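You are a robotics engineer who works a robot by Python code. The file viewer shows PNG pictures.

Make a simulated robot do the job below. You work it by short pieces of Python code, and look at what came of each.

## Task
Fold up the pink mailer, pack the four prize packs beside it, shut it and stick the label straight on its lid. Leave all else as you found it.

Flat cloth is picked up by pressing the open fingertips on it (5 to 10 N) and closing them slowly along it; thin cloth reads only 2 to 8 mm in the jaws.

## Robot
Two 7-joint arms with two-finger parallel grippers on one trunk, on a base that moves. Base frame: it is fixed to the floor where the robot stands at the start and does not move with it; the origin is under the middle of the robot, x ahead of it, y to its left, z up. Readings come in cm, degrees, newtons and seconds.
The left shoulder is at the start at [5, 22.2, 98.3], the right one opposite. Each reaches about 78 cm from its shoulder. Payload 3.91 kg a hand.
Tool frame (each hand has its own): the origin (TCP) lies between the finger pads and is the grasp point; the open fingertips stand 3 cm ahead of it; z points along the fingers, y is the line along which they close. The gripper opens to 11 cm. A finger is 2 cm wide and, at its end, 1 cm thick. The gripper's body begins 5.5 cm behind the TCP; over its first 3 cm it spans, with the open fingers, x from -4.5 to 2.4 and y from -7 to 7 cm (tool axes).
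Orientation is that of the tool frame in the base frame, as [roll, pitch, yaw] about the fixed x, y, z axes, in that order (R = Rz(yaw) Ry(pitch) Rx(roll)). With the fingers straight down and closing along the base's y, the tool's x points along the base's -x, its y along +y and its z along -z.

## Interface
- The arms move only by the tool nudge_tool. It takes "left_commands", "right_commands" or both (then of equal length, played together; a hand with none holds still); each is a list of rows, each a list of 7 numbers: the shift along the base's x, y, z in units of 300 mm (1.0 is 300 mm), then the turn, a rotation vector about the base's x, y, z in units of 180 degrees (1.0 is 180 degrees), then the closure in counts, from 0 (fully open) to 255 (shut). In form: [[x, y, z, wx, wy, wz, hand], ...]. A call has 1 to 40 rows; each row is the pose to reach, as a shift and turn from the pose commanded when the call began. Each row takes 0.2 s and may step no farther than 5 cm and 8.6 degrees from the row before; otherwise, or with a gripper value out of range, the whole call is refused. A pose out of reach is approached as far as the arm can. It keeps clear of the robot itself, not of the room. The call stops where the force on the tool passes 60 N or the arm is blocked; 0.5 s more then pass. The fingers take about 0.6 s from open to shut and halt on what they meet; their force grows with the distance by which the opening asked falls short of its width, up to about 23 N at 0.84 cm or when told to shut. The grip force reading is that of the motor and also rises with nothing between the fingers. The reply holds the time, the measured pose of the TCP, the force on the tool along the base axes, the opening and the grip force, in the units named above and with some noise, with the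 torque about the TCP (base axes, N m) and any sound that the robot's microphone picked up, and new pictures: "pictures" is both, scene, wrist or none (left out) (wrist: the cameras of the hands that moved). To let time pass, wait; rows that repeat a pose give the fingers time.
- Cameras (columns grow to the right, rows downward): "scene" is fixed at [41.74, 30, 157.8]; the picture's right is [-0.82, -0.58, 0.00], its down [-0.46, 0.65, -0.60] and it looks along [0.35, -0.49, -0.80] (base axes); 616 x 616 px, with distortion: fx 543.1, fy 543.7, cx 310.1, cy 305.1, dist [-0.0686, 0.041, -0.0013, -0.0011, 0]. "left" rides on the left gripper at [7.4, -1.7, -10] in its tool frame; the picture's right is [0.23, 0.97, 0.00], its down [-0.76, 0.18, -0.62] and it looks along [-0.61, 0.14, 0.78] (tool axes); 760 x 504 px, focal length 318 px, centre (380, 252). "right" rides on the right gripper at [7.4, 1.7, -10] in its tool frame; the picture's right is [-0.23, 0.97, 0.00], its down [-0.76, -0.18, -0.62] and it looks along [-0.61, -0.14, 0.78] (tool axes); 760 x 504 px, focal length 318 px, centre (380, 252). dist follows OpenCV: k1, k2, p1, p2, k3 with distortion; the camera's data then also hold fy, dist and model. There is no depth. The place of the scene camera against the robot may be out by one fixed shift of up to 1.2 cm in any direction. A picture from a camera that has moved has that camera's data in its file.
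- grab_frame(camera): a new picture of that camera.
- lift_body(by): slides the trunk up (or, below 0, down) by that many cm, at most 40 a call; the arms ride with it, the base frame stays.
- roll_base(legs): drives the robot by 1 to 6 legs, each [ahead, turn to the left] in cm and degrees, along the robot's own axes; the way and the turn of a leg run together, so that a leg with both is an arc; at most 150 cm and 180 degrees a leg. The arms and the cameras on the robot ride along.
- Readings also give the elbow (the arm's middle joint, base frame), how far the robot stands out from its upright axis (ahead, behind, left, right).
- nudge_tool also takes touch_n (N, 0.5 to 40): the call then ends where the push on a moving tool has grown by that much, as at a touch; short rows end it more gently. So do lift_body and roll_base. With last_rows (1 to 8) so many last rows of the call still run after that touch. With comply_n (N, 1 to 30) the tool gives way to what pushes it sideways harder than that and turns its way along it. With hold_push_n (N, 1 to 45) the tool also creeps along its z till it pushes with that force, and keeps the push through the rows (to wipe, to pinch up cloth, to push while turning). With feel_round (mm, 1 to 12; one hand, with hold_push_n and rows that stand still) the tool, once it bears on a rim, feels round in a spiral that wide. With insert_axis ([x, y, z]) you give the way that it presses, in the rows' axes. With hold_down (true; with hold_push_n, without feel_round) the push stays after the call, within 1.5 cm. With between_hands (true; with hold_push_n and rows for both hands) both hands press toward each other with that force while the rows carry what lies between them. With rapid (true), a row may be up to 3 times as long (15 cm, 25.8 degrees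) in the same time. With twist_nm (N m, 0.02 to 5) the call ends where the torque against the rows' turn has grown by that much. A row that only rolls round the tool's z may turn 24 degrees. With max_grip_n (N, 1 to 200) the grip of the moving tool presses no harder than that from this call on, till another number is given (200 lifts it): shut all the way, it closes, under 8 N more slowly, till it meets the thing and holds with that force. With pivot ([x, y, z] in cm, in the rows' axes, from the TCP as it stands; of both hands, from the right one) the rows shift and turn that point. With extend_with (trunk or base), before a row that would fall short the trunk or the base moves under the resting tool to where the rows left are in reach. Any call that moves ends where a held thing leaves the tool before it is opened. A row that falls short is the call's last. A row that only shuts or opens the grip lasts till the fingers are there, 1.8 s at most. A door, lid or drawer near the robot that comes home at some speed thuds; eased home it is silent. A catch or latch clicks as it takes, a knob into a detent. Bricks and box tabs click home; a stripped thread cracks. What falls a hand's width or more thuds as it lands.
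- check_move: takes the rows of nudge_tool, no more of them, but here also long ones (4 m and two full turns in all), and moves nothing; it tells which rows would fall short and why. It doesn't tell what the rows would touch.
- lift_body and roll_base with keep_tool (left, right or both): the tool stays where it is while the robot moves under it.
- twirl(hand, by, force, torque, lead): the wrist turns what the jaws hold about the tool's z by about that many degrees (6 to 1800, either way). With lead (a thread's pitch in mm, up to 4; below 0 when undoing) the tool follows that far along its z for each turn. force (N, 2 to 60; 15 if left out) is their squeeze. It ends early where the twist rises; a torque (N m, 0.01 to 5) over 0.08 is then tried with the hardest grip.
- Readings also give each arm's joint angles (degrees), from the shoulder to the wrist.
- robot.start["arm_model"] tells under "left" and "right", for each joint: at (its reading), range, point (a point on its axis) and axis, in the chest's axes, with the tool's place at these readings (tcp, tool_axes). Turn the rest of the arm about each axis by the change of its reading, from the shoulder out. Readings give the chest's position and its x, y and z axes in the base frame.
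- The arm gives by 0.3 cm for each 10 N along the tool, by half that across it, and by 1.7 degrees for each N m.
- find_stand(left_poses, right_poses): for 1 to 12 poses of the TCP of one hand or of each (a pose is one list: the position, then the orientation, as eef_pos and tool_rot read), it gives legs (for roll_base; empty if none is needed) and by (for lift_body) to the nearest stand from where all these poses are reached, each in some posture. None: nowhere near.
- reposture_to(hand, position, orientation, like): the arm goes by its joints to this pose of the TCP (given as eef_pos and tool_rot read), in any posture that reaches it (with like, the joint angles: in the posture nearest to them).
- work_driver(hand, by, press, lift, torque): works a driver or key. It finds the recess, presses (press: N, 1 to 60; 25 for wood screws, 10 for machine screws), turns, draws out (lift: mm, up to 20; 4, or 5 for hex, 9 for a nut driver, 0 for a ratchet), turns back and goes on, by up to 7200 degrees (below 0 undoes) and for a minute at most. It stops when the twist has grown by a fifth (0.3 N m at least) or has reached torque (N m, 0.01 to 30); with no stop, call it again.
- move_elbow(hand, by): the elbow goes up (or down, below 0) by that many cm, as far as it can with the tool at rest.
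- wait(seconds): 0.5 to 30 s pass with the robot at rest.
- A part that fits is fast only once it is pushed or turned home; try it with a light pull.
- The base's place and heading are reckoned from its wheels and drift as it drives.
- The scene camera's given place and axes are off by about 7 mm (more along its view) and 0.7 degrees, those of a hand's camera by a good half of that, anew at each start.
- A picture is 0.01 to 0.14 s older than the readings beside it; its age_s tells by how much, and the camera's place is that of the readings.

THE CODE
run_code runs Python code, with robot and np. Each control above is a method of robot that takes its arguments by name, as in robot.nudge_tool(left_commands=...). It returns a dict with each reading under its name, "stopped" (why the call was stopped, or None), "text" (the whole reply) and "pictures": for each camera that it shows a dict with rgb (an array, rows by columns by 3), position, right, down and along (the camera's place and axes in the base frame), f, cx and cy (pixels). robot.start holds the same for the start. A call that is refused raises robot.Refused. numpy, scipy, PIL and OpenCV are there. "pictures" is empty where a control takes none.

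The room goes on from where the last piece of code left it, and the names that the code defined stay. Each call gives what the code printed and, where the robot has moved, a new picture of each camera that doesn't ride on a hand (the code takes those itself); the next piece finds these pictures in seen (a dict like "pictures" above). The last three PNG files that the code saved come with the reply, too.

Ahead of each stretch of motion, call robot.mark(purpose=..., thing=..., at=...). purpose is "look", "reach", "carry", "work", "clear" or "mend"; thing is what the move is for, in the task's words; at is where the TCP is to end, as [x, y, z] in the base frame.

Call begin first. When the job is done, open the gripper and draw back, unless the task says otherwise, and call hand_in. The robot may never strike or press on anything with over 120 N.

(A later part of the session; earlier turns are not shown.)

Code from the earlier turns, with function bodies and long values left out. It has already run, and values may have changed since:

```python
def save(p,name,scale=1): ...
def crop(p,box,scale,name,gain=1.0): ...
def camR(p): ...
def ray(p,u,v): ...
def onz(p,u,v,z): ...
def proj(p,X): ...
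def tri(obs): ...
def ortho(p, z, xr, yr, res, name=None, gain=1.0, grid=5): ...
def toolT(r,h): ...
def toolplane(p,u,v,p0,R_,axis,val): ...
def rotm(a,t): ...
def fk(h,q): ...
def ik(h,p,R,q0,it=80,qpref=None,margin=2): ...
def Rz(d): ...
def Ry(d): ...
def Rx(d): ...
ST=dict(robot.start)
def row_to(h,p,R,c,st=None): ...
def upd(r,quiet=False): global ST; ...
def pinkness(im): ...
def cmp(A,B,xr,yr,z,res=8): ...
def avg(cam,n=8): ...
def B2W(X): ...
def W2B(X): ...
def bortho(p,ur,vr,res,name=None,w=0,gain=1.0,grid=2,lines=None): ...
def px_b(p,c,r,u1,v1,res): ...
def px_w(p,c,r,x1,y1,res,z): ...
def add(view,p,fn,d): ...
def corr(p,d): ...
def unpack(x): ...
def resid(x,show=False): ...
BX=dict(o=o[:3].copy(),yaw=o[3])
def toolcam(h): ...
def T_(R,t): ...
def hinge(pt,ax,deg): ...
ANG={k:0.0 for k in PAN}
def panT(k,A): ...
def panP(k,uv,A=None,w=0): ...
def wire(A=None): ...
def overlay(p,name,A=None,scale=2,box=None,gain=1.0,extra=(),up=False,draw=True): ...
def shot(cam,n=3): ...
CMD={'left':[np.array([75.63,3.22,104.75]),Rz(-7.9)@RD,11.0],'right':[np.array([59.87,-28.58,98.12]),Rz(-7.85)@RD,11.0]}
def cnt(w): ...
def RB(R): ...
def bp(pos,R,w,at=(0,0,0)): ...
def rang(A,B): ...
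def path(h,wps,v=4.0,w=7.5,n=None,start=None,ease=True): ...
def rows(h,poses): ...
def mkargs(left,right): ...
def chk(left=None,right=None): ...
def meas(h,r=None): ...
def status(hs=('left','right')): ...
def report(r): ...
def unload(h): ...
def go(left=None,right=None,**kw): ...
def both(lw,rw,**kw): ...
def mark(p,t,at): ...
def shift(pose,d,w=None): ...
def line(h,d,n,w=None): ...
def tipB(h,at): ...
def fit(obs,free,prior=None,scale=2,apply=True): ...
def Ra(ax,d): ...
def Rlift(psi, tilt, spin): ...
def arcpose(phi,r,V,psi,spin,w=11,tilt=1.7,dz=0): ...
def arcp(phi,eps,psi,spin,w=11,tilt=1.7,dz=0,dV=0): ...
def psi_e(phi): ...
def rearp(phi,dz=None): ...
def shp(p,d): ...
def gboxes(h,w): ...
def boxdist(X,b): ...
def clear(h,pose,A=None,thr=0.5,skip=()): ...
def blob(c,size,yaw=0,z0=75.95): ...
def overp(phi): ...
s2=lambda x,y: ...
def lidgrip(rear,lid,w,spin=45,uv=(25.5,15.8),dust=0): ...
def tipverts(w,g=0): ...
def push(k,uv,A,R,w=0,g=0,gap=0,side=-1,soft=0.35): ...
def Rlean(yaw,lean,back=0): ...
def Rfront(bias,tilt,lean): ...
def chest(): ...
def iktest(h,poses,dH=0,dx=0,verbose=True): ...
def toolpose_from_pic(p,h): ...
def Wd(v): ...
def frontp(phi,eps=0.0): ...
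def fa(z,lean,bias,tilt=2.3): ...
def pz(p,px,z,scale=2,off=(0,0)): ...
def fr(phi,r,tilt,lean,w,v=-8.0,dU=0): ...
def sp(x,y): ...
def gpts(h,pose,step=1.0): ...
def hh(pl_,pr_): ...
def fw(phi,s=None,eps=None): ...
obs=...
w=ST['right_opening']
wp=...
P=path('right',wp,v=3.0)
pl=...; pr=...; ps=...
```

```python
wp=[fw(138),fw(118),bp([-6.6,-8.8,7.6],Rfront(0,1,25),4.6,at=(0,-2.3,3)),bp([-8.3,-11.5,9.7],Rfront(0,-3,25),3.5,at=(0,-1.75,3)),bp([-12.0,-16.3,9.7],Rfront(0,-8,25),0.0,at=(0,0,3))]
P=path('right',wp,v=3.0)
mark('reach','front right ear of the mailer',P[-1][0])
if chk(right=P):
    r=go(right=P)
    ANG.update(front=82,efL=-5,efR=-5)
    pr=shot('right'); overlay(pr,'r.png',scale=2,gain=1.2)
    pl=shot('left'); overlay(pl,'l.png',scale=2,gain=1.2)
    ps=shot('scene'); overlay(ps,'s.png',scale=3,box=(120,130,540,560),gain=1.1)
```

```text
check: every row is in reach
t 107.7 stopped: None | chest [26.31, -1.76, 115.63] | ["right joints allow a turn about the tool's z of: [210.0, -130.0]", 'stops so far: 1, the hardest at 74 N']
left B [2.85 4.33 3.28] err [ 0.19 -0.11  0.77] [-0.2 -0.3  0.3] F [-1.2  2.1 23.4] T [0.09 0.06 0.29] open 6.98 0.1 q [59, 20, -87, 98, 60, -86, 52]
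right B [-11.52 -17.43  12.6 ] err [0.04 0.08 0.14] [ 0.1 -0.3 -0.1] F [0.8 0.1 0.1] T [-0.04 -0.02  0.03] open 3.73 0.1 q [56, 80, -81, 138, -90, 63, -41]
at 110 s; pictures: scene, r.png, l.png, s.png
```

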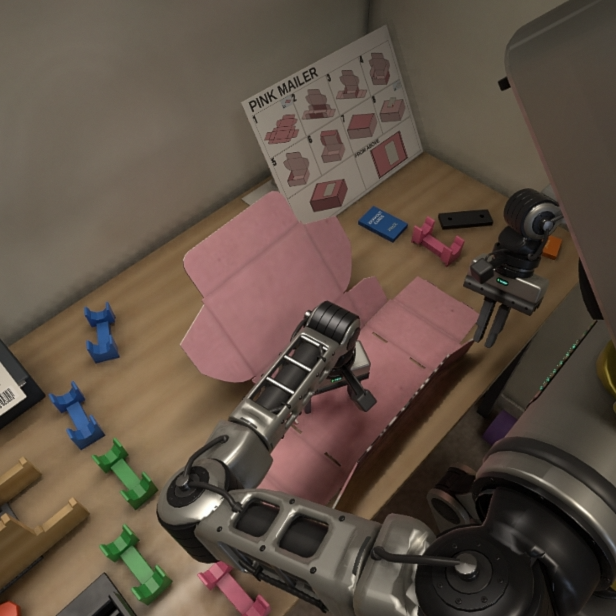

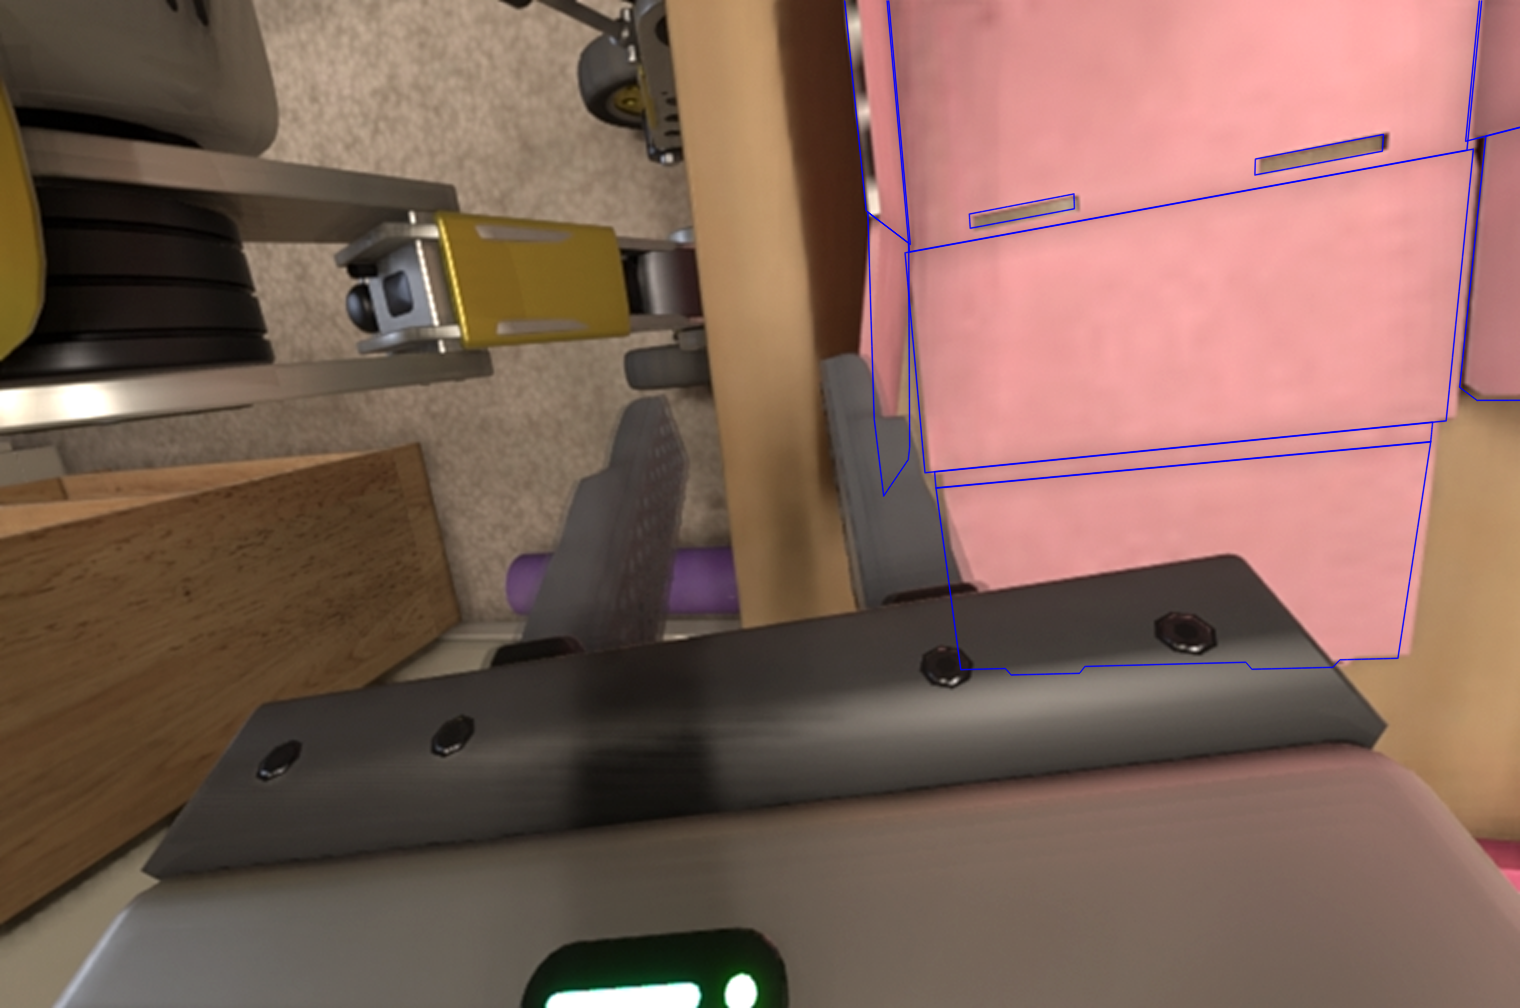

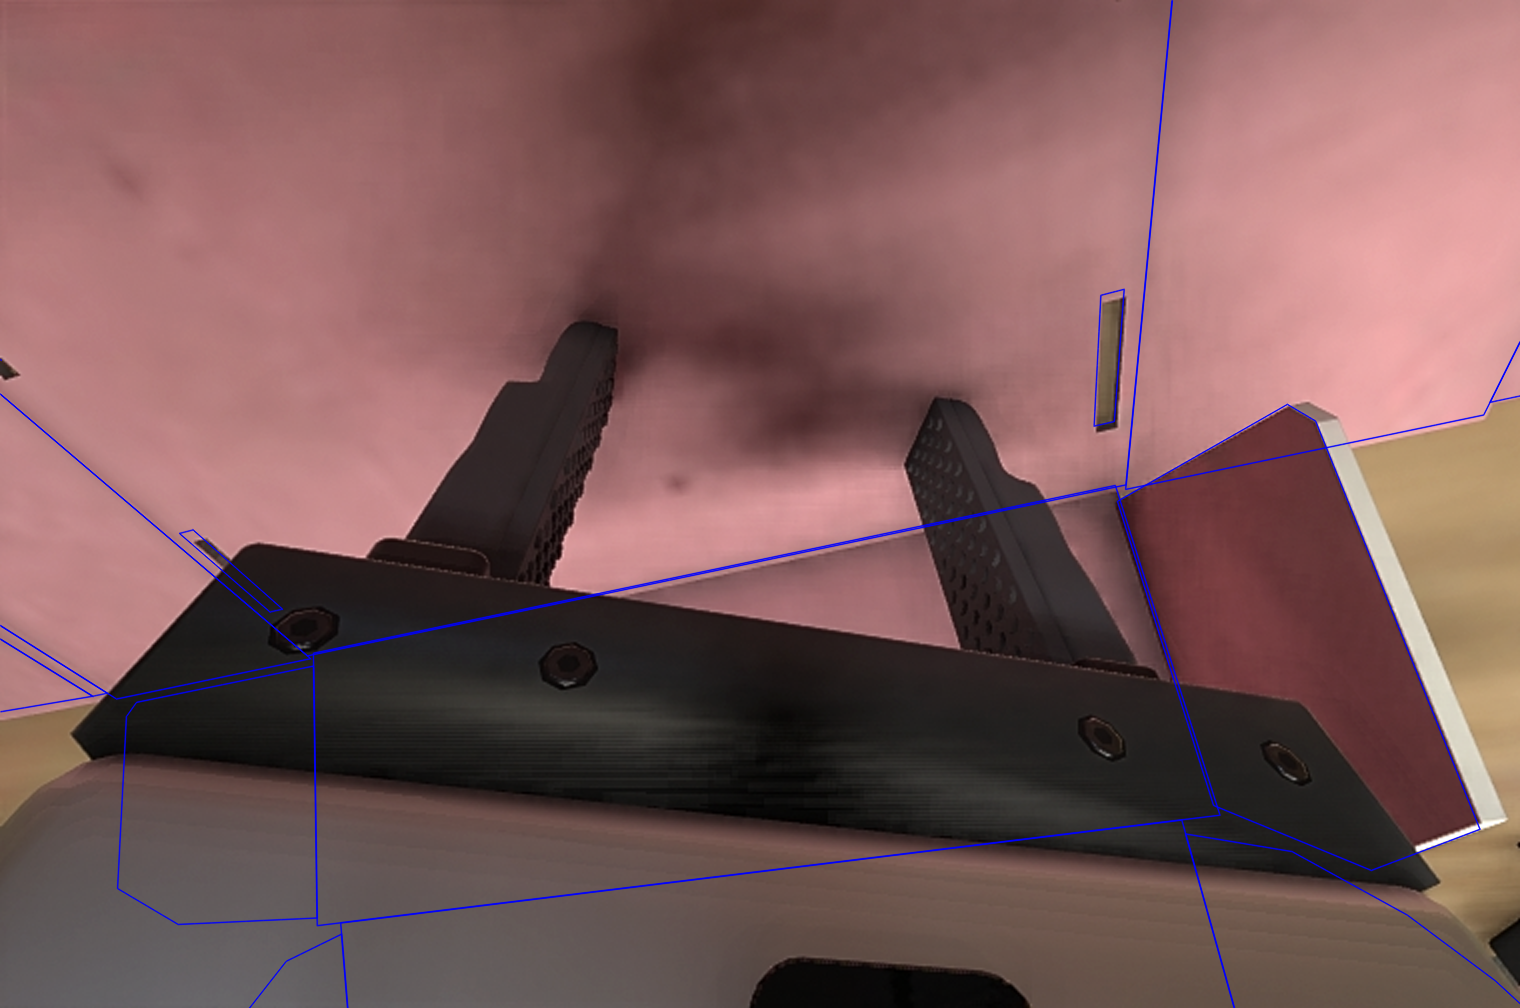

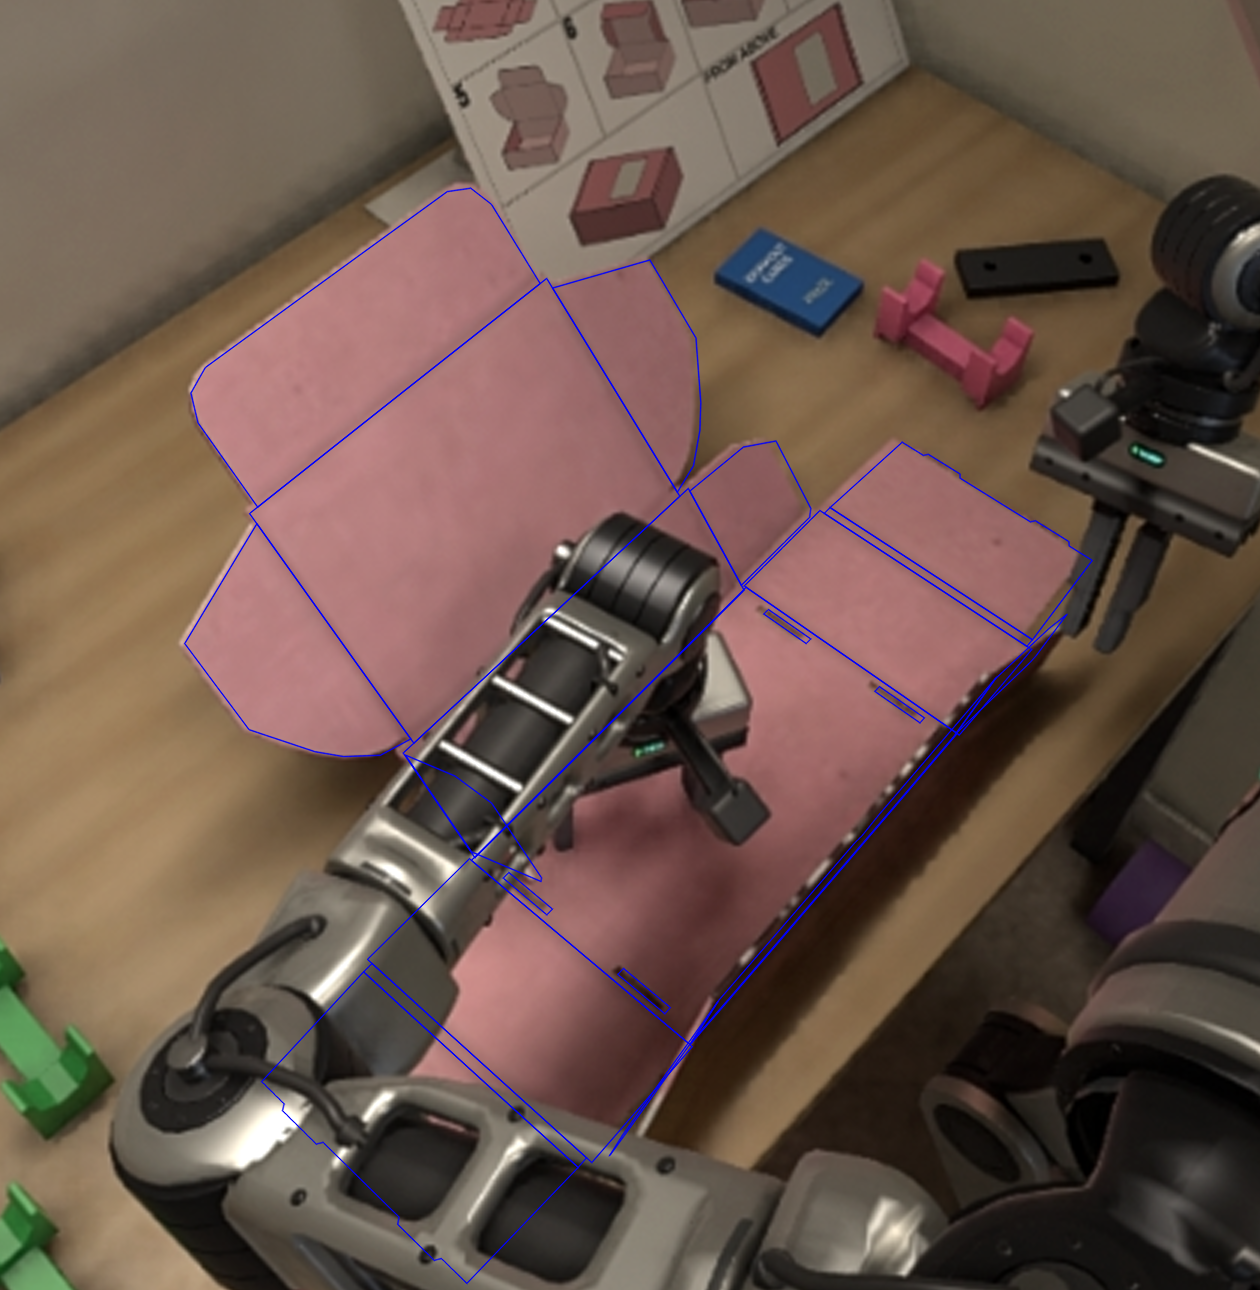

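```python
ANG.update(efR=-12)
obs=[(pr,'front',(-15.65,-12.05),(880,214)),(pr,'base',(5.6,-11.45),(1388,133)),(pr,'base',(2.7,-11.45),(1256,159)),(pr,'base',(-5.6,-11.45),(971,213)),(pr,'base',(-2.7,-11.45),(1078,193)),
     (pr,'efR',(-8.25,-19.1),(899,412)),(pr,'outR',(8,-20.17),(1455,418)),(pl,'base',(2.7,11.45),(1104,301)),(pl,'base',(5.6,11.9),(1117,429))]
fit(obs,['u','v','yaw','front','efR'])
def efold(e,sgn=-1,fr_=None):
    "sgn -1: right ear with the right hand, +1: left ear with the left hand"
    k='efR' if sgn<0 else 'efL'; fr_=ANG['front']+np.interp(e,[-12,30,90,150],[0,4,2,1]) if fr_ is None else fr_
    A=dict(ANG,front=fr_); A[k]=e
    R=Rfront(0,np.interp(e,[-12,60,120],[0,3,90-fr_]),-sgn*np.interp(e,[-12,90,165],[24,20,16]))
    uv=(-11.6,sgn*17.2)
    q=push(k,uv,A,R,w=0,g=1,soft=0.25)
    padin=W2B(q[0]+q[1]@np.array([0,0,3.]))
    T=panT('front',A); dist=(padin-T[:3,3]-T[:3,:3]@np.array([-7.85,0,-0.2]))@T[:3,2]
    w=max(0,dist+np.interp(e,[100,135,150],[1.0,0.35,0.05]))
    return push(k,uv,A,R,w=w,g=1,soft=0.25),A
for e in (-12,0,20,40,60,80,100,120,135,150,160,165):
    q,A=efold(e); print(e,W2B(q[0]).round(1),round(q[2],1),hh(CMD['left'],q)[0],clear('right',q,A,thr=0.4))
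q0=efold(-12)[0]
app=[shift(q0,[-1.3,0,3.2]),shift(q0,[-0.9,0,0.4])]
PE=path('right',app+[efold(e)[0] for e in (0,20,40,60,80,100,120,135,150,160,165)],v=2.2)
print(len(PE)); chk(right=PE)
print([clear('right',q,thr=0.3) for q in PE[:5]])
```

```text
fit {'u': 0.11, 'v': 0.01, 'yaw': 0.36, 'front': 82.98, 'efR': -10.04} res [-0.3, -2.2, -2.8, -0.2, 5.7, -1.8, 4.9, -0.4, -1.7, 0.3, -0.1, 17.3, 0.0, -0.1, -1.5, 1.1, -0.4, -7.1]
-12 [-10.4 -17.8   6.4] 0 13.7 f+/efR:-0.3 f+b/efR:-0.5 f-b/efR:0.4
0 [ -9.3 -18.5   6.4] 0.1 13.7 f+/efR:-0.1 f+b/efR:-0.4
20 [ -8.4 -18.8   6.2] 1.9 13.4 f+/efR:0.1 f+b/efR:-0.1
40 [ -7.6 -18.    6.2] 3.5 12.2 f+/efR:0.2 f+b/efR:0.2
60 [ -7.  -16.7   6.3] 4.7 10.8 f+/efR:0.2
80 [ -6.7 -14.9   6.4] 5.6 9.0 f+/efR:0.2
100 [ -6.6 -13.1   6.4] 5.9 7.4 f+/efR:0.2
120 [ -6.7 -11.4   6.4] 5.2 5.9 f+/efR:0.1
135 [ -6.9 -10.2   6.4] 4.2 5.0 f+/efR:0.1
150 [-7.3 -9.3  6.4] 2.9 4.3 f-/front:0.1 f-b/front:0.2 f+/efR:0.1
160 [-7.7 -8.8  6.4] 2.1 4.0 f-/front:0.1 f-b/front:0.2 f+/efR:0.2 f+b/efR:0.3
165 [-7.9 -8.5  6.4] 1.7 3.8 f-/front:0.2 f-b/front:0.2 f+/efR:0.1 f+b/efR:0.3
11
check: every row is in reach
['', '', '', 'f+/efR:-0.2 f+b/efR:-0.3', 'f-/efR:-0.4 f-b/efR:-0.3']
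at 110 s; pictures: scene
```

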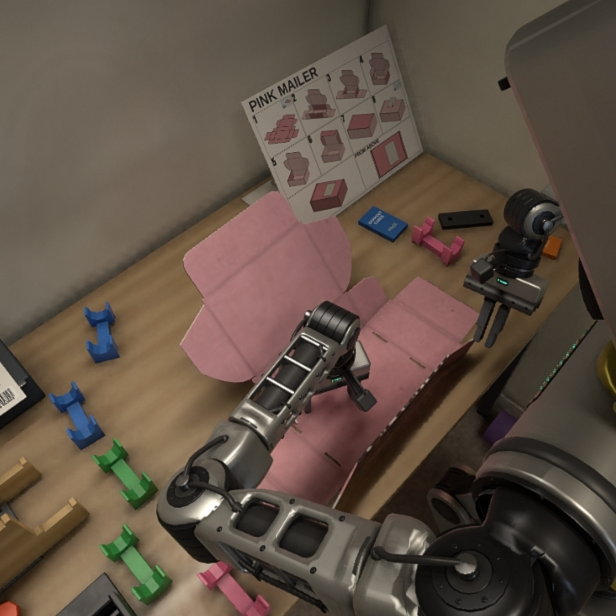

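```python
P1=path('right',[shift(q0,[-1.3,0,3.2]),shift(q0,[-0.9,0,0.3])],v=2.4,ease=False)
PE=P1+[efold(e)[0] for e in (-10,6,24,43,62,81,100,118,133,146,156,163,165)]
mark('work','front right ear of the mailer',PE[-1][0])
r=go(right=PE,max_grip_n=10)
ANG['efR']=165
pr=shot('right',1); overlay(pr,'r.png',scale=2,gain=1.2)
```

```text
t 113.3 stopped: None | chest [26.31, -1.8, 115.77] | ["right joints allow a turn about the tool's z of: [230.0, -200.0]", 'stops so far: 1, the hardest at 74 N']
left B [2.6  4.59 3.11] err [0.02 0.17 0.6 ] [-0.2 -0.1 -0.1] F [-0.6  5.  23.3] T [ 0.03  0.12 -0.03] open 7.06 1.0 q [59, 20, -87, 98, 60, -86, 51]
right B [-7.97 -8.42  6.48] err [-0.05  0.09  0.03] [-0.2  0.1 -0.2] F [-1.1  0.4  0.4] T [ 0.03  0.03 -0.04] open 1.96 0.4 q [51, 51, -87, 135, -131, 71, -7]
at 113 s; pictures: scene, r.png
```

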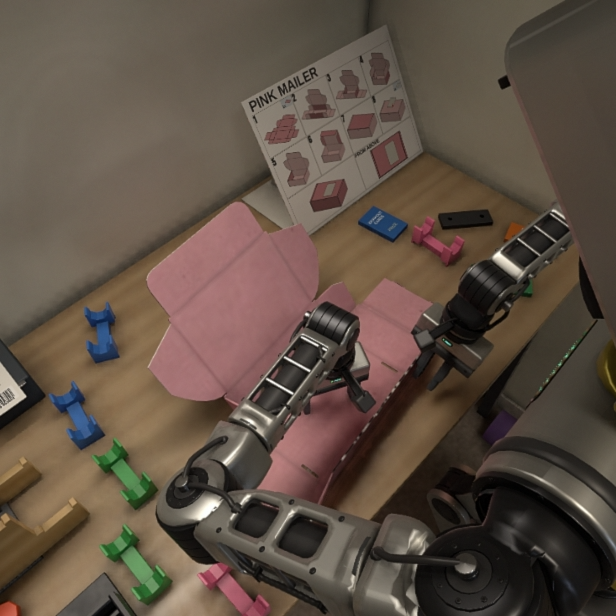

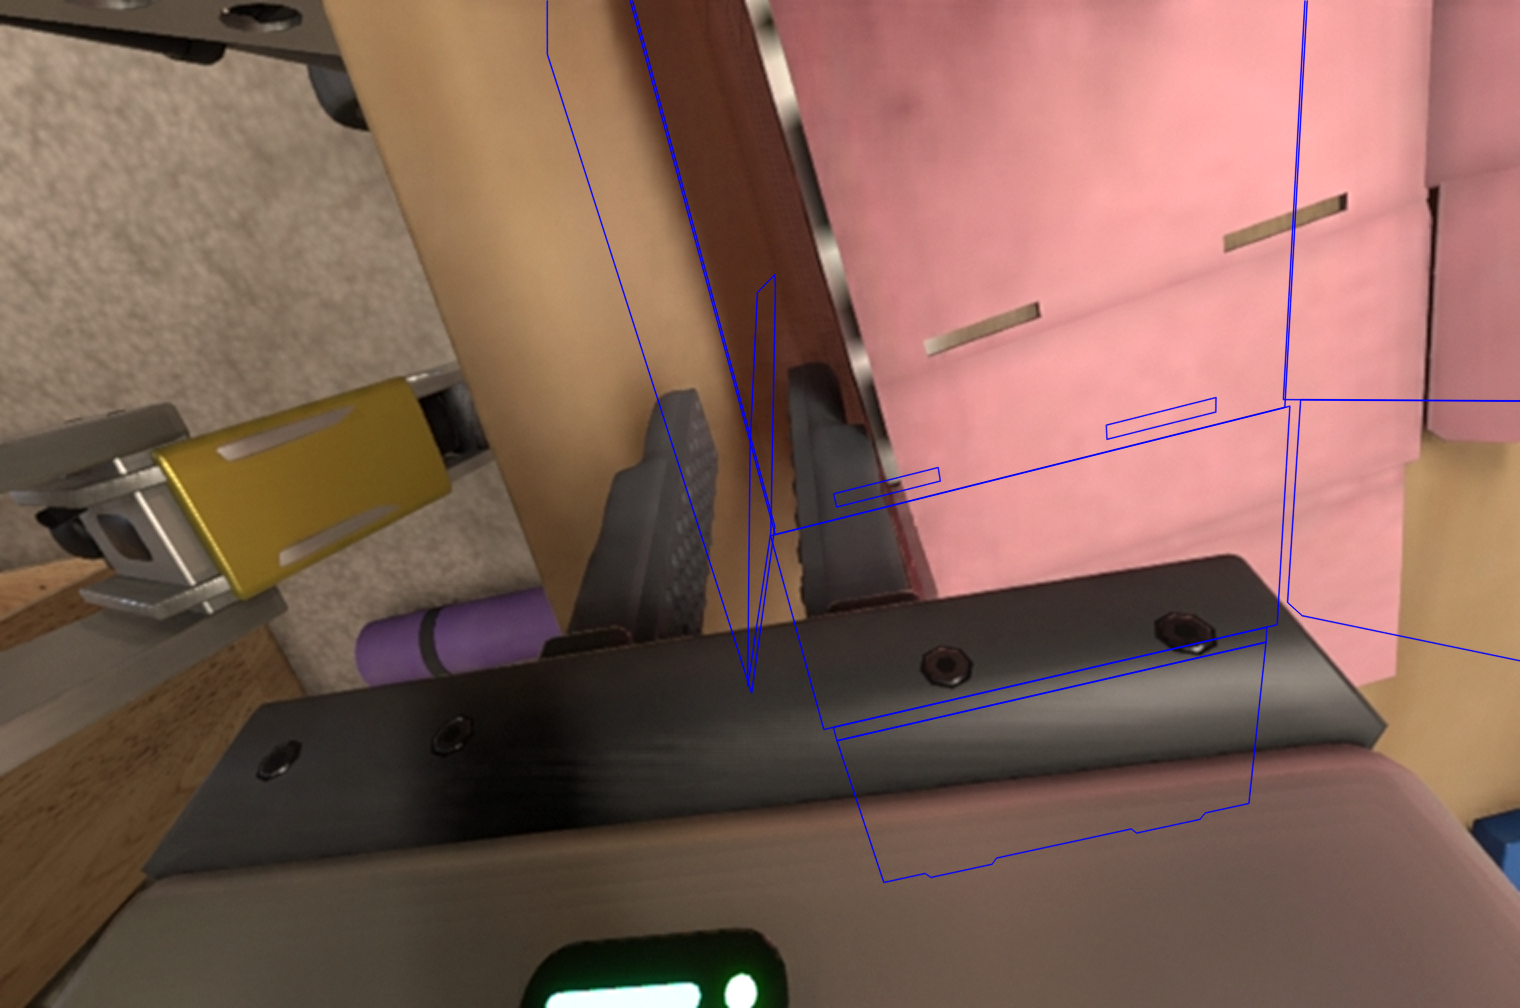

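```python
ANG['efR']=20
obs=[(pr,'base',(5.6,-11.45),(1348,193)),(pr,'base',(2.7,-11.45),(1224,236)),(pr,'base',(-5.6,-11.45),(923,342)),(pr,'base',(-2.7,-11.45),(1038,301)),(pr,'outR',(8,-20.17),(1418,458))]
fit(obs,['u','v','yaw'])
pr=shot('right'); overlay(pr,'r.png',scale=2,gain=1.2)
pl=shot('left'); overlay(pl,'l.png',scale=2,gain=1.2)
ps=shot('scene'); overlay(ps,'s.png',scale=3,box=(120,130,540,560),gain=1.1)
status(); print(BX)
```

```text
fit {'u': 2.34, 'v': 4.24, 'yaw': 5.17} res [-5.3, 0.3, 1.7, -1.4, 3.5, -0.9, -3.4, 1.4, 0.4, 0.4]
left B [0.29 0.32 3.11] err [0.04 0.16 0.6 ] [-0.2 -0.1 -0.1] F [-0.1  5.  23.3] T [ 0.04  0.12 -0.03] open 7.06 1.0 q [59, 20, -87, 98, 60, -86, 51]
right B [-11.41 -11.69   6.48] err [-0.04  0.09  0.03] [-0.2  0.1 -0.2] F [-1.1  0.5  0.4] T [ 0.03  0.03 -0.04] open 1.96 0.4 q [51, 51, -87, 135, -131, 71, -7]
{'o': array([63.28923421, -4.37819988, 76.08033797]), 'yaw': np.float64(-0.1668024636677803)}
at 113 s; pictures: r.png, l.png, s.png
```

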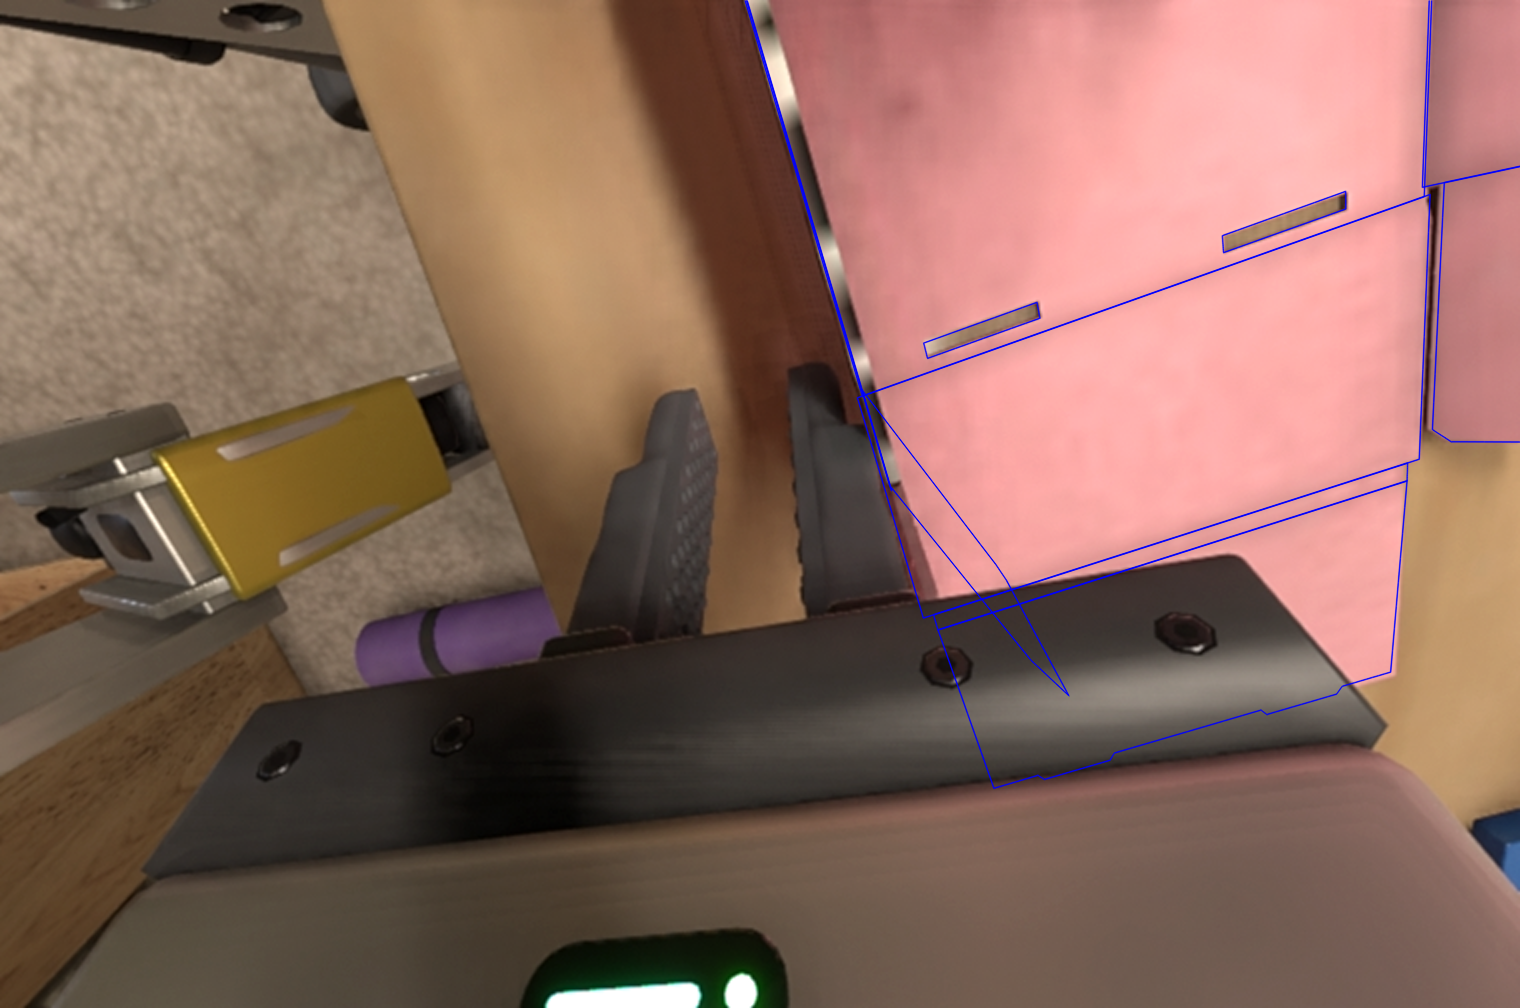

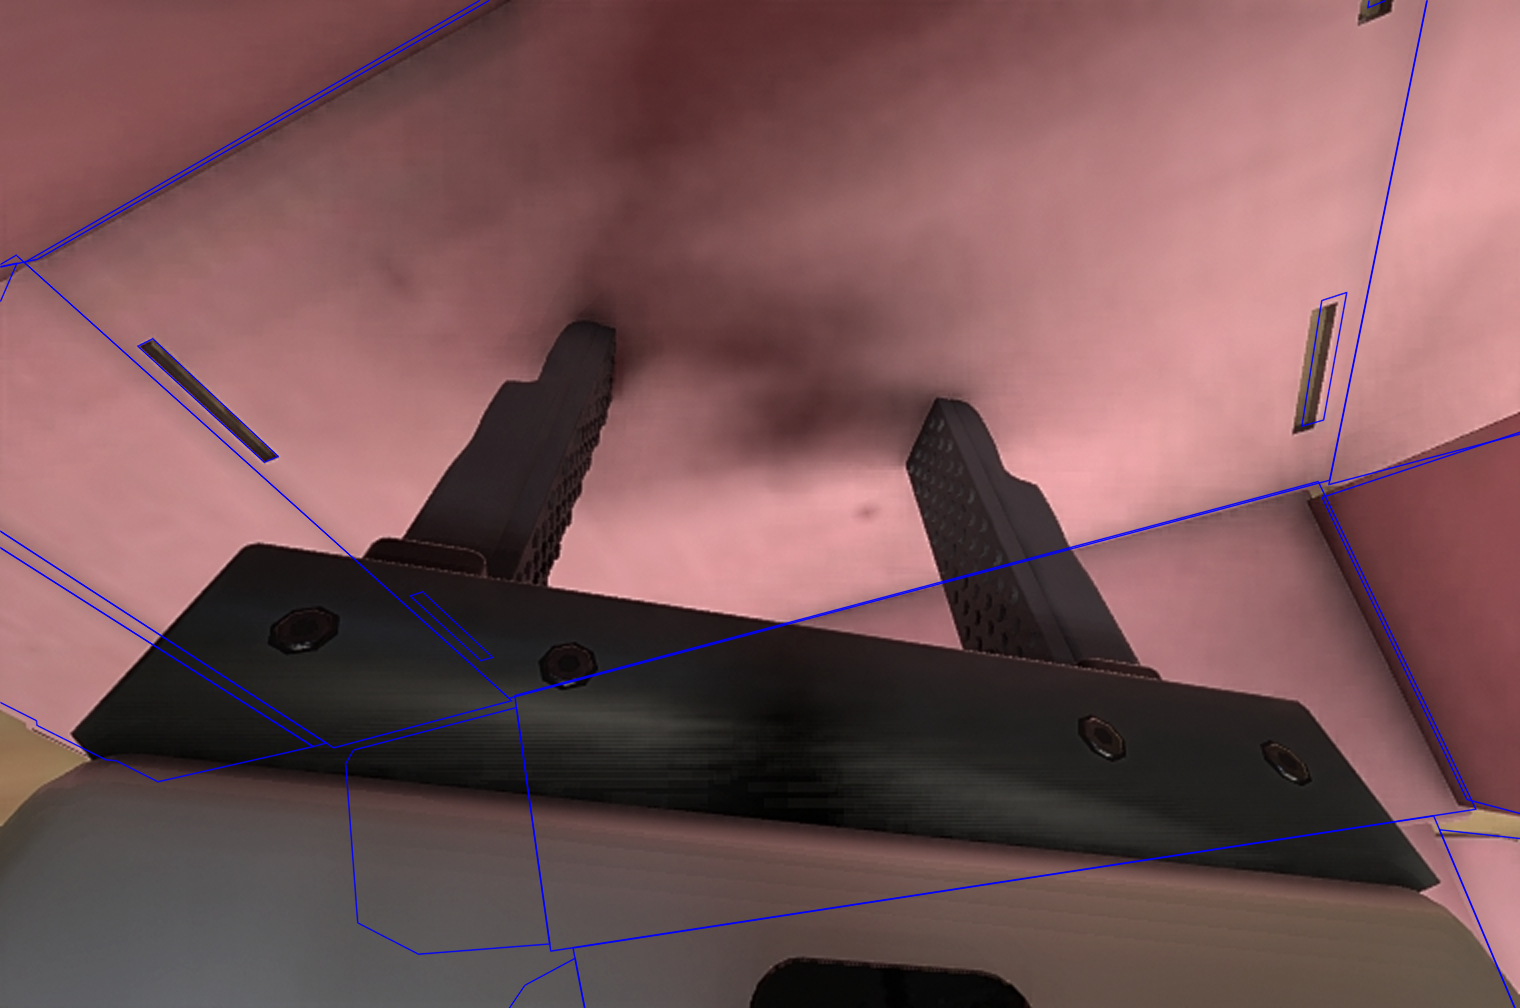

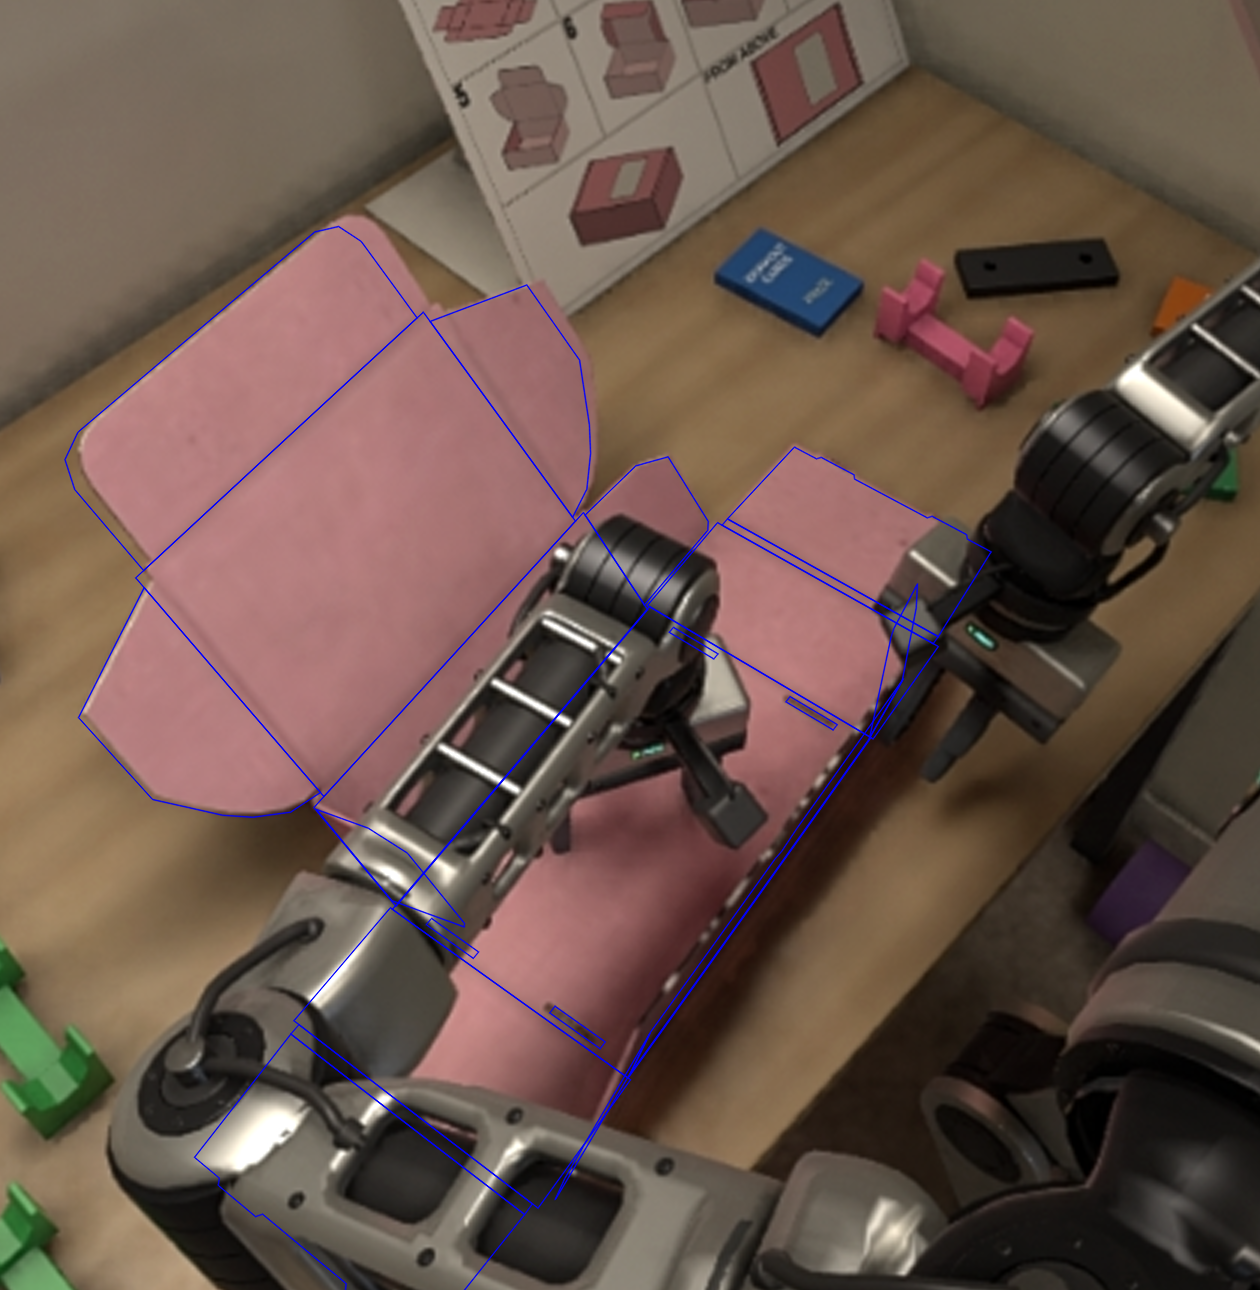

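```python
ANG.update(efR=0,front=85)
obs=[(pr,'base',(5.6,-11.45),(1348,193)),(pr,'base',(2.7,-11.45),(1224,236)),(pr,'base',(-5.6,-11.45),(923,342)),(pr,'base',(-2.7,-11.45),(1038,301)),(pr,'outR',(8,-20.17),(1418,458)),
     (pr,'front',(-15.65,-12.05),(902,484)),(pl,'base',(2.7,11.45),(1313,311)),(pl,'base',(5.6,11.9),(1313,428)),(pl,'base',(-5.6,-11.45),(153,339)),(pl,'base',(-2.7,-11.45),(278,456))]
fit(obs,['u','v','yaw','front'])
def efold(e,sgn=-1,fr_=None):
    "sgn -1: right ear with the right hand, +1: left ear with the left hand"
    k='efR' if sgn<0 else 'efL'; fr_=ANG['front']+np.interp(e,[-12,30,90,150],[0,3,1,0]) if fr_ is None else fr_
    A=dict(ANG,front=fr_); A[k]=e
    R=Rfront(0,np.interp(e,[0,60,120],[8,8,90-fr_]),-sgn*np.interp(e,[0,90,165],[30,28,29]))
    uv=(-7.85-np.interp(e,[0,60,120,165],[1.75,1.7,2.8,3.7]),sgn*(12.05+np.interp(e,[0,45,90,165],[6.9,6.4,5.6,5.2])))
    q=push(k,uv,A,R,w=0,g=1,soft=0.25)
    padin=W2B(q[0]+q[1]@np.array([0,0,3.]))
    T=panT('front',A); dist=(padin-T[:3,3]-T[:3,:3]@np.array([-7.85,0,-0.2]))@T[:3,2]
    w=max(0,dist+np.interp(e,[100,135,150],[1.0,0.35,0.05]))*np.interp(e,[45,90],[0,1])
    return push(k,uv,A,R,w=w,g=1,soft=0.25),A
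for e in (0,10,20,40,60,80,100,120,135,150,160,165):
    q,A=efold(e); print(e,W2B(q[0]).round(1),round(q[2],1),hh(CMD['left'],q),clear('right',q,A,thr=0.6))
q0=efold(0)[0]
PE=path('right',[shift(q0,[-1.2,1.5,0.6]),shift(q0,[-0.7,0,0])]+[efold(e)[0] for e in (0,20,40,60,80,100,120,135,150,160,165)],v=2.2)
print(len(PE)); chk(right=PE)
print([clear('right',q,thr=0.3) for q in PE[:5]])
```

```text
fit {'u': 0.13, 'v': -0.04, 'yaw': -0.49, 'front': 84.29} res [-4.5, 1.8, 2.5, -0.4, 4.2, -1.3, -2.7, 1.5, -0.3, 2.2, 0.2, 0.6, 1.1, 3.4, 2.8, -3.0, 4.9, 4.5, -2.3, -1.7]
0 [ -9.4 -20.5   4.1] 0.0 (12.1, 'cam') f+/efR:0.1 f+b/efR:0.1
10 [ -8.3 -20.7   3.9] 0.0 (11.6, 'cam') f+/efR:0.1 f+b/efR:0.4
20 [ -7.1 -20.5   3.9] 0.0 (10.7, 'cam') f+/efR:0.1 f+b/efR:0.5
40 [ -5.2 -19.3   3.9] 0.0 (8.7, 'cam') f+/efR:0.2
60 [ -4.8 -17.4   3.9] 1.9 (6.8, 'cam') f+/efR:0.1
80 [ -5.7 -15.3   4.3] 4.9 (5.3, 'cam') f+/efR:0.1
100 [ -6.3 -13.3   4.7] 6.3 (4.1, 'cam') f+/efR:0.1
120 [ -6.4 -11.6   5.1] 5.4 (3.1, 'cam') f+/efR:0.1
135 [ -6.7 -10.5   5.4] 4.3 (2.6, 'cam') f-/front:0.4 f-b/front:0.5 f+/efR:0.2 f-b/efR:0.6
150 [-7.2 -9.7  5.7] 2.9 (2.2, 'cam') f-/front:0.1 f-b/front:0.2 f+/efR:0.2 f-b/efR:0.4
160 [-7.6 -9.2  5.9] 2.1 (2.2, 'cam') f-/front:0.1 f-b/front:0.2 f+/efR:0.1 f+b/efR:0.5
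165 [-7.9 -9.   6.1] 1.7 (2.0, 'cam') f-/front:0.1 f-b/front:0.2 f+/efR:0.1 f+b/efR:0.4
14
check: every row is in reach
['', '', '', '', '']
at 113 s; pictures: scene
```

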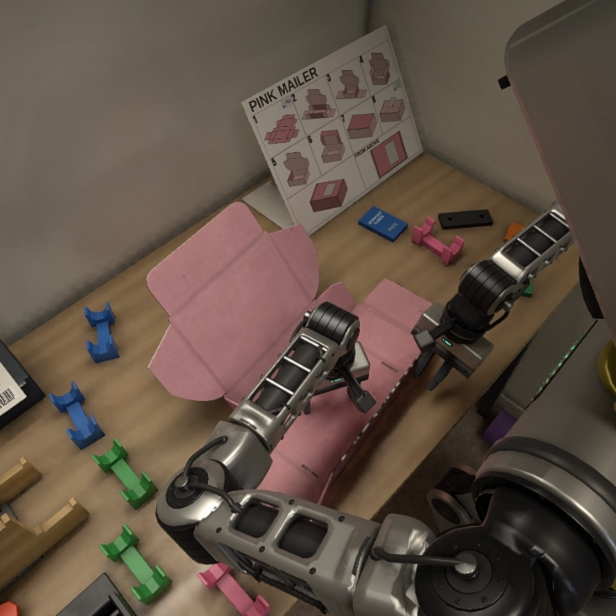

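```python
mark('mend','front right ear of the mailer',q0[0])
r=go(right=path('right',[shift(q0,[-1.2,1.8,0.5]),shift(q0,[-0.6,0,0])],v=3.0))
mark('work','front right ear of the mailer',efold(165)[0][0])
r=go(right=[efold(e)[0] for e in (2,10,19,28,37,45)],touch_n=4)
ANG['efR']=45
pr=shot('right',1); overlay(pr,'r.png',scale=2,gain=1.2)
```

```text
t 115.5 stopped: None | chest [26.3, -1.8, 115.77] | ["right joints allow a turn about the tool's z of: [220.0, -120.0]", 'stops so far: 1, the hardest at 74 N']
left B [0.15 0.35 3.11] err [0.04 0.15 0.6 ] [-0.2 -0.1 -0.1] F [-0.5  4.7 23. ] T [ 0.02  0.14 -0.04] open 7.06 0.8 q [59, 20, -87, 98, 60, -86, 51]
right B [ -9.95 -20.4    3.98] err [ 0.07  0.08 -0.08] [-0.2  0.   0.1] F [ 0.8 -1.  -0.8] T [ 0.   -0.02  0.  ] open 0.0 0.1 q [47, 72, -87, 124, -105, 40, -48]
t 118.2 stopped: None | chest [26.3, -1.8, 115.74] | ["right joints allow a turn about the tool's z of: [220.0, -120.0]", 'stops so far: 1, the hardest at 74 N']
left B [0.15 0.35 3.11] err [0.04 0.15 0.6 ] [-0.2 -0.1 -0.1] F [-0.6  4.7 22.8] T [0.04 0.14 0.  ] open 7.06 1.1 q [59, 20, -87, 98, 60, -86, 51]
right B [ -4.75 -18.89   3.97] err [ 0.02 -0.    0.01] [0.  0.2 0.2] F [-1.3  0.2  0.1] T [-0.    0.03 -0.01] open 0.0 0.1 q [53, 63, -87, 116, -102, 44, -47]
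at 118 s; pictures: scene, r.png
```

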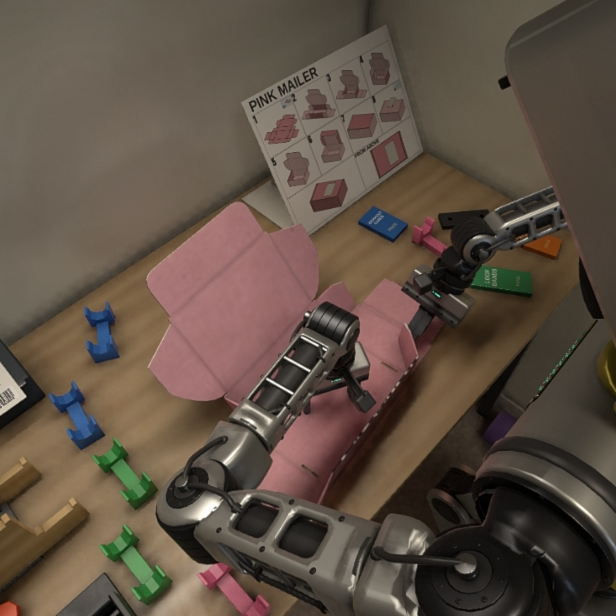

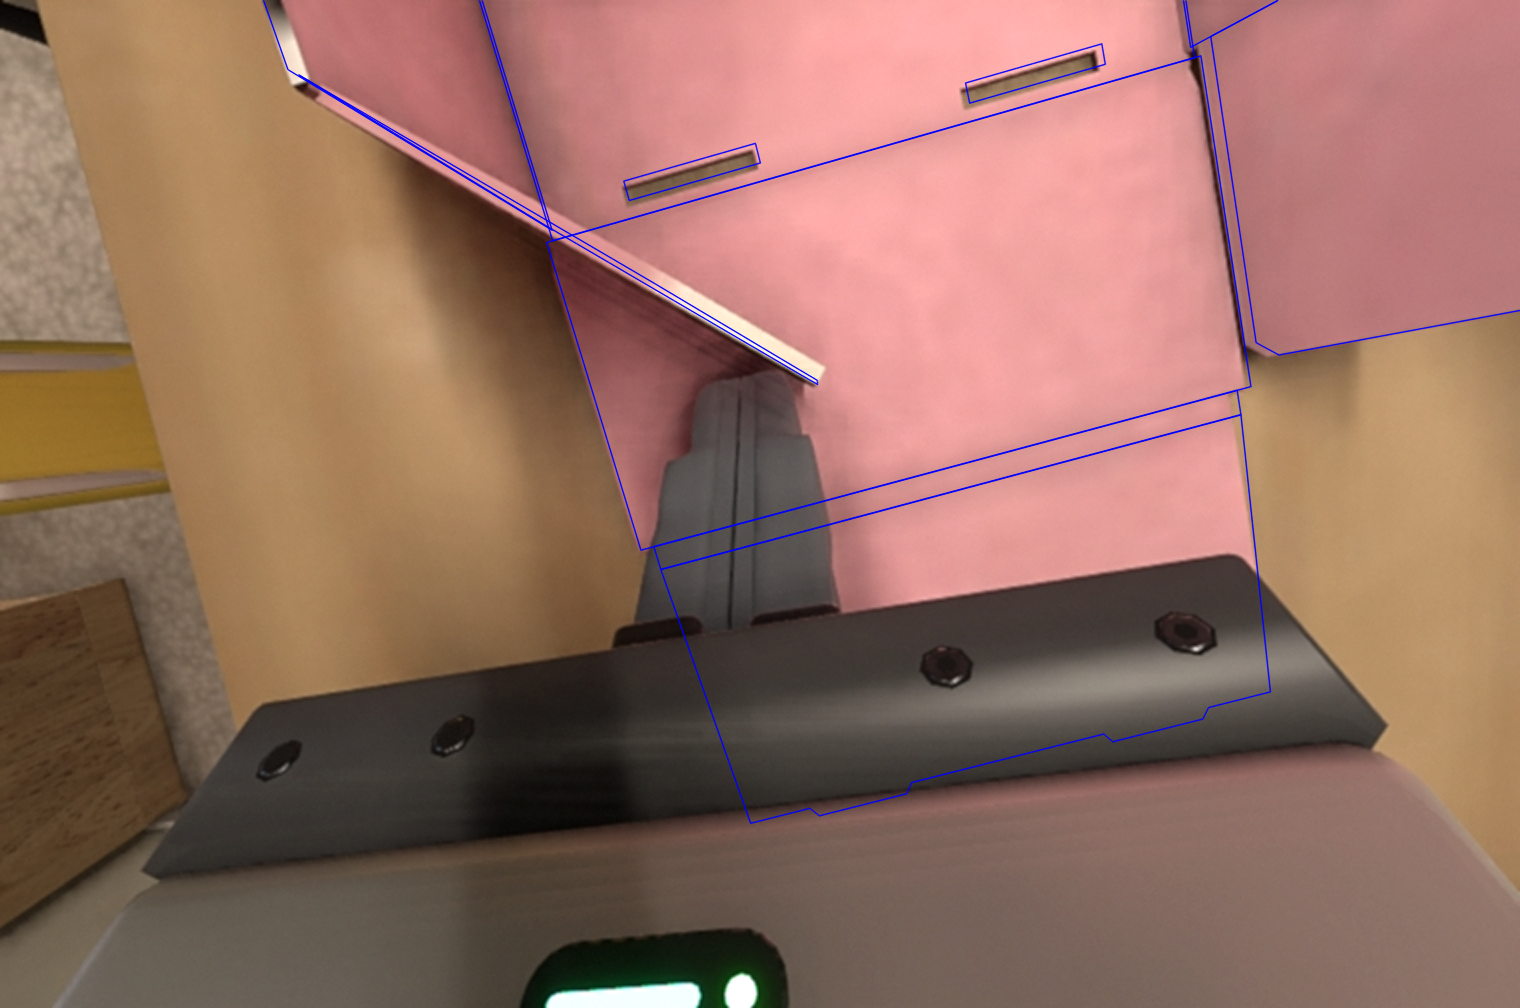

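```python
ANG['front']=84.5
def efold(e,sgn=-1,fr_=None,lean=(30,28,29)):
    "sgn -1: right ear with the right hand, +1: left ear with the left hand"
    k='efR' if sgn<0 else 'efL'; fr_=ANG['front']+np.interp(e,[-12,30,90,150],[0,3,1,0.5]) if fr_ is None else fr_
    A=dict(ANG,front=fr_); A[k]=e
    R=Rfront(0,np.interp(e,[0,60,120],[8,8,90-fr_]),-sgn*np.interp(e,[0,90,165],lean))
    uv=(-7.85-np.interp(e,[0,60,120,165],[1.75,1.7,2.8,3.7]),sgn*(12.05+np.interp(e,[0,45,60,90,165],[6.9,6.4,5.7,5.3,5.2])))
    q=push(k,uv,A,R,w=0,g=1,soft=0.25)
    padin=W2B(q[0]+q[1]@np.array([0,0,3.]))
    T=panT('front',A); dist=(padin-T[:3,3]-T[:3,:3]@np.array([-7.85,0,-0.2]))@T[:3,2]
    w=max(0,dist+np.interp(e,[100,135,150],[1.0,0.35,0.05]))*np.interp(e,[45,73],[0,1])
    return push(k,uv,A,R,w=w,g=1,soft=0.25),A
PE=[efold(e)[0] for e in (52,59,66,73,82,95,110,125,138,149,158,164,166)]
r=go(right=PE,touch_n=6)
ANG['efR']=166
pr=shot('right',1); overlay(pr,'r.png',scale=2,gain=1.2)
```

```text
t 123.3 stopped: None | chest [26.3, -1.81, 115.75] | ["right joints allow a turn about the tool's z of: [240.0, -200.0]", 'stops so far: 1, the hardest at 74 N']
left B [0.15 0.34 3.11] err [0.04 0.14 0.6 ] [-0.2 -0.1 -0.1] F [ 0.   5.2 23.3] T [0.04 0.17 0.  ] open 7.05 0.6 q [59, 20, -87, 98, 60, -86, 51]
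right B [-7.98 -8.65  6.14] err [-0.16  0.28  0.08] [-0.4 -0.1 -0.1] F [-2.1  0.6  0.6] T [ 0.02 -0.03  0.05] open 1.58 0.6 q [52, 50, -87, 125, -118, 55, -22]
at 123 s; pictures: scene, r.png
```

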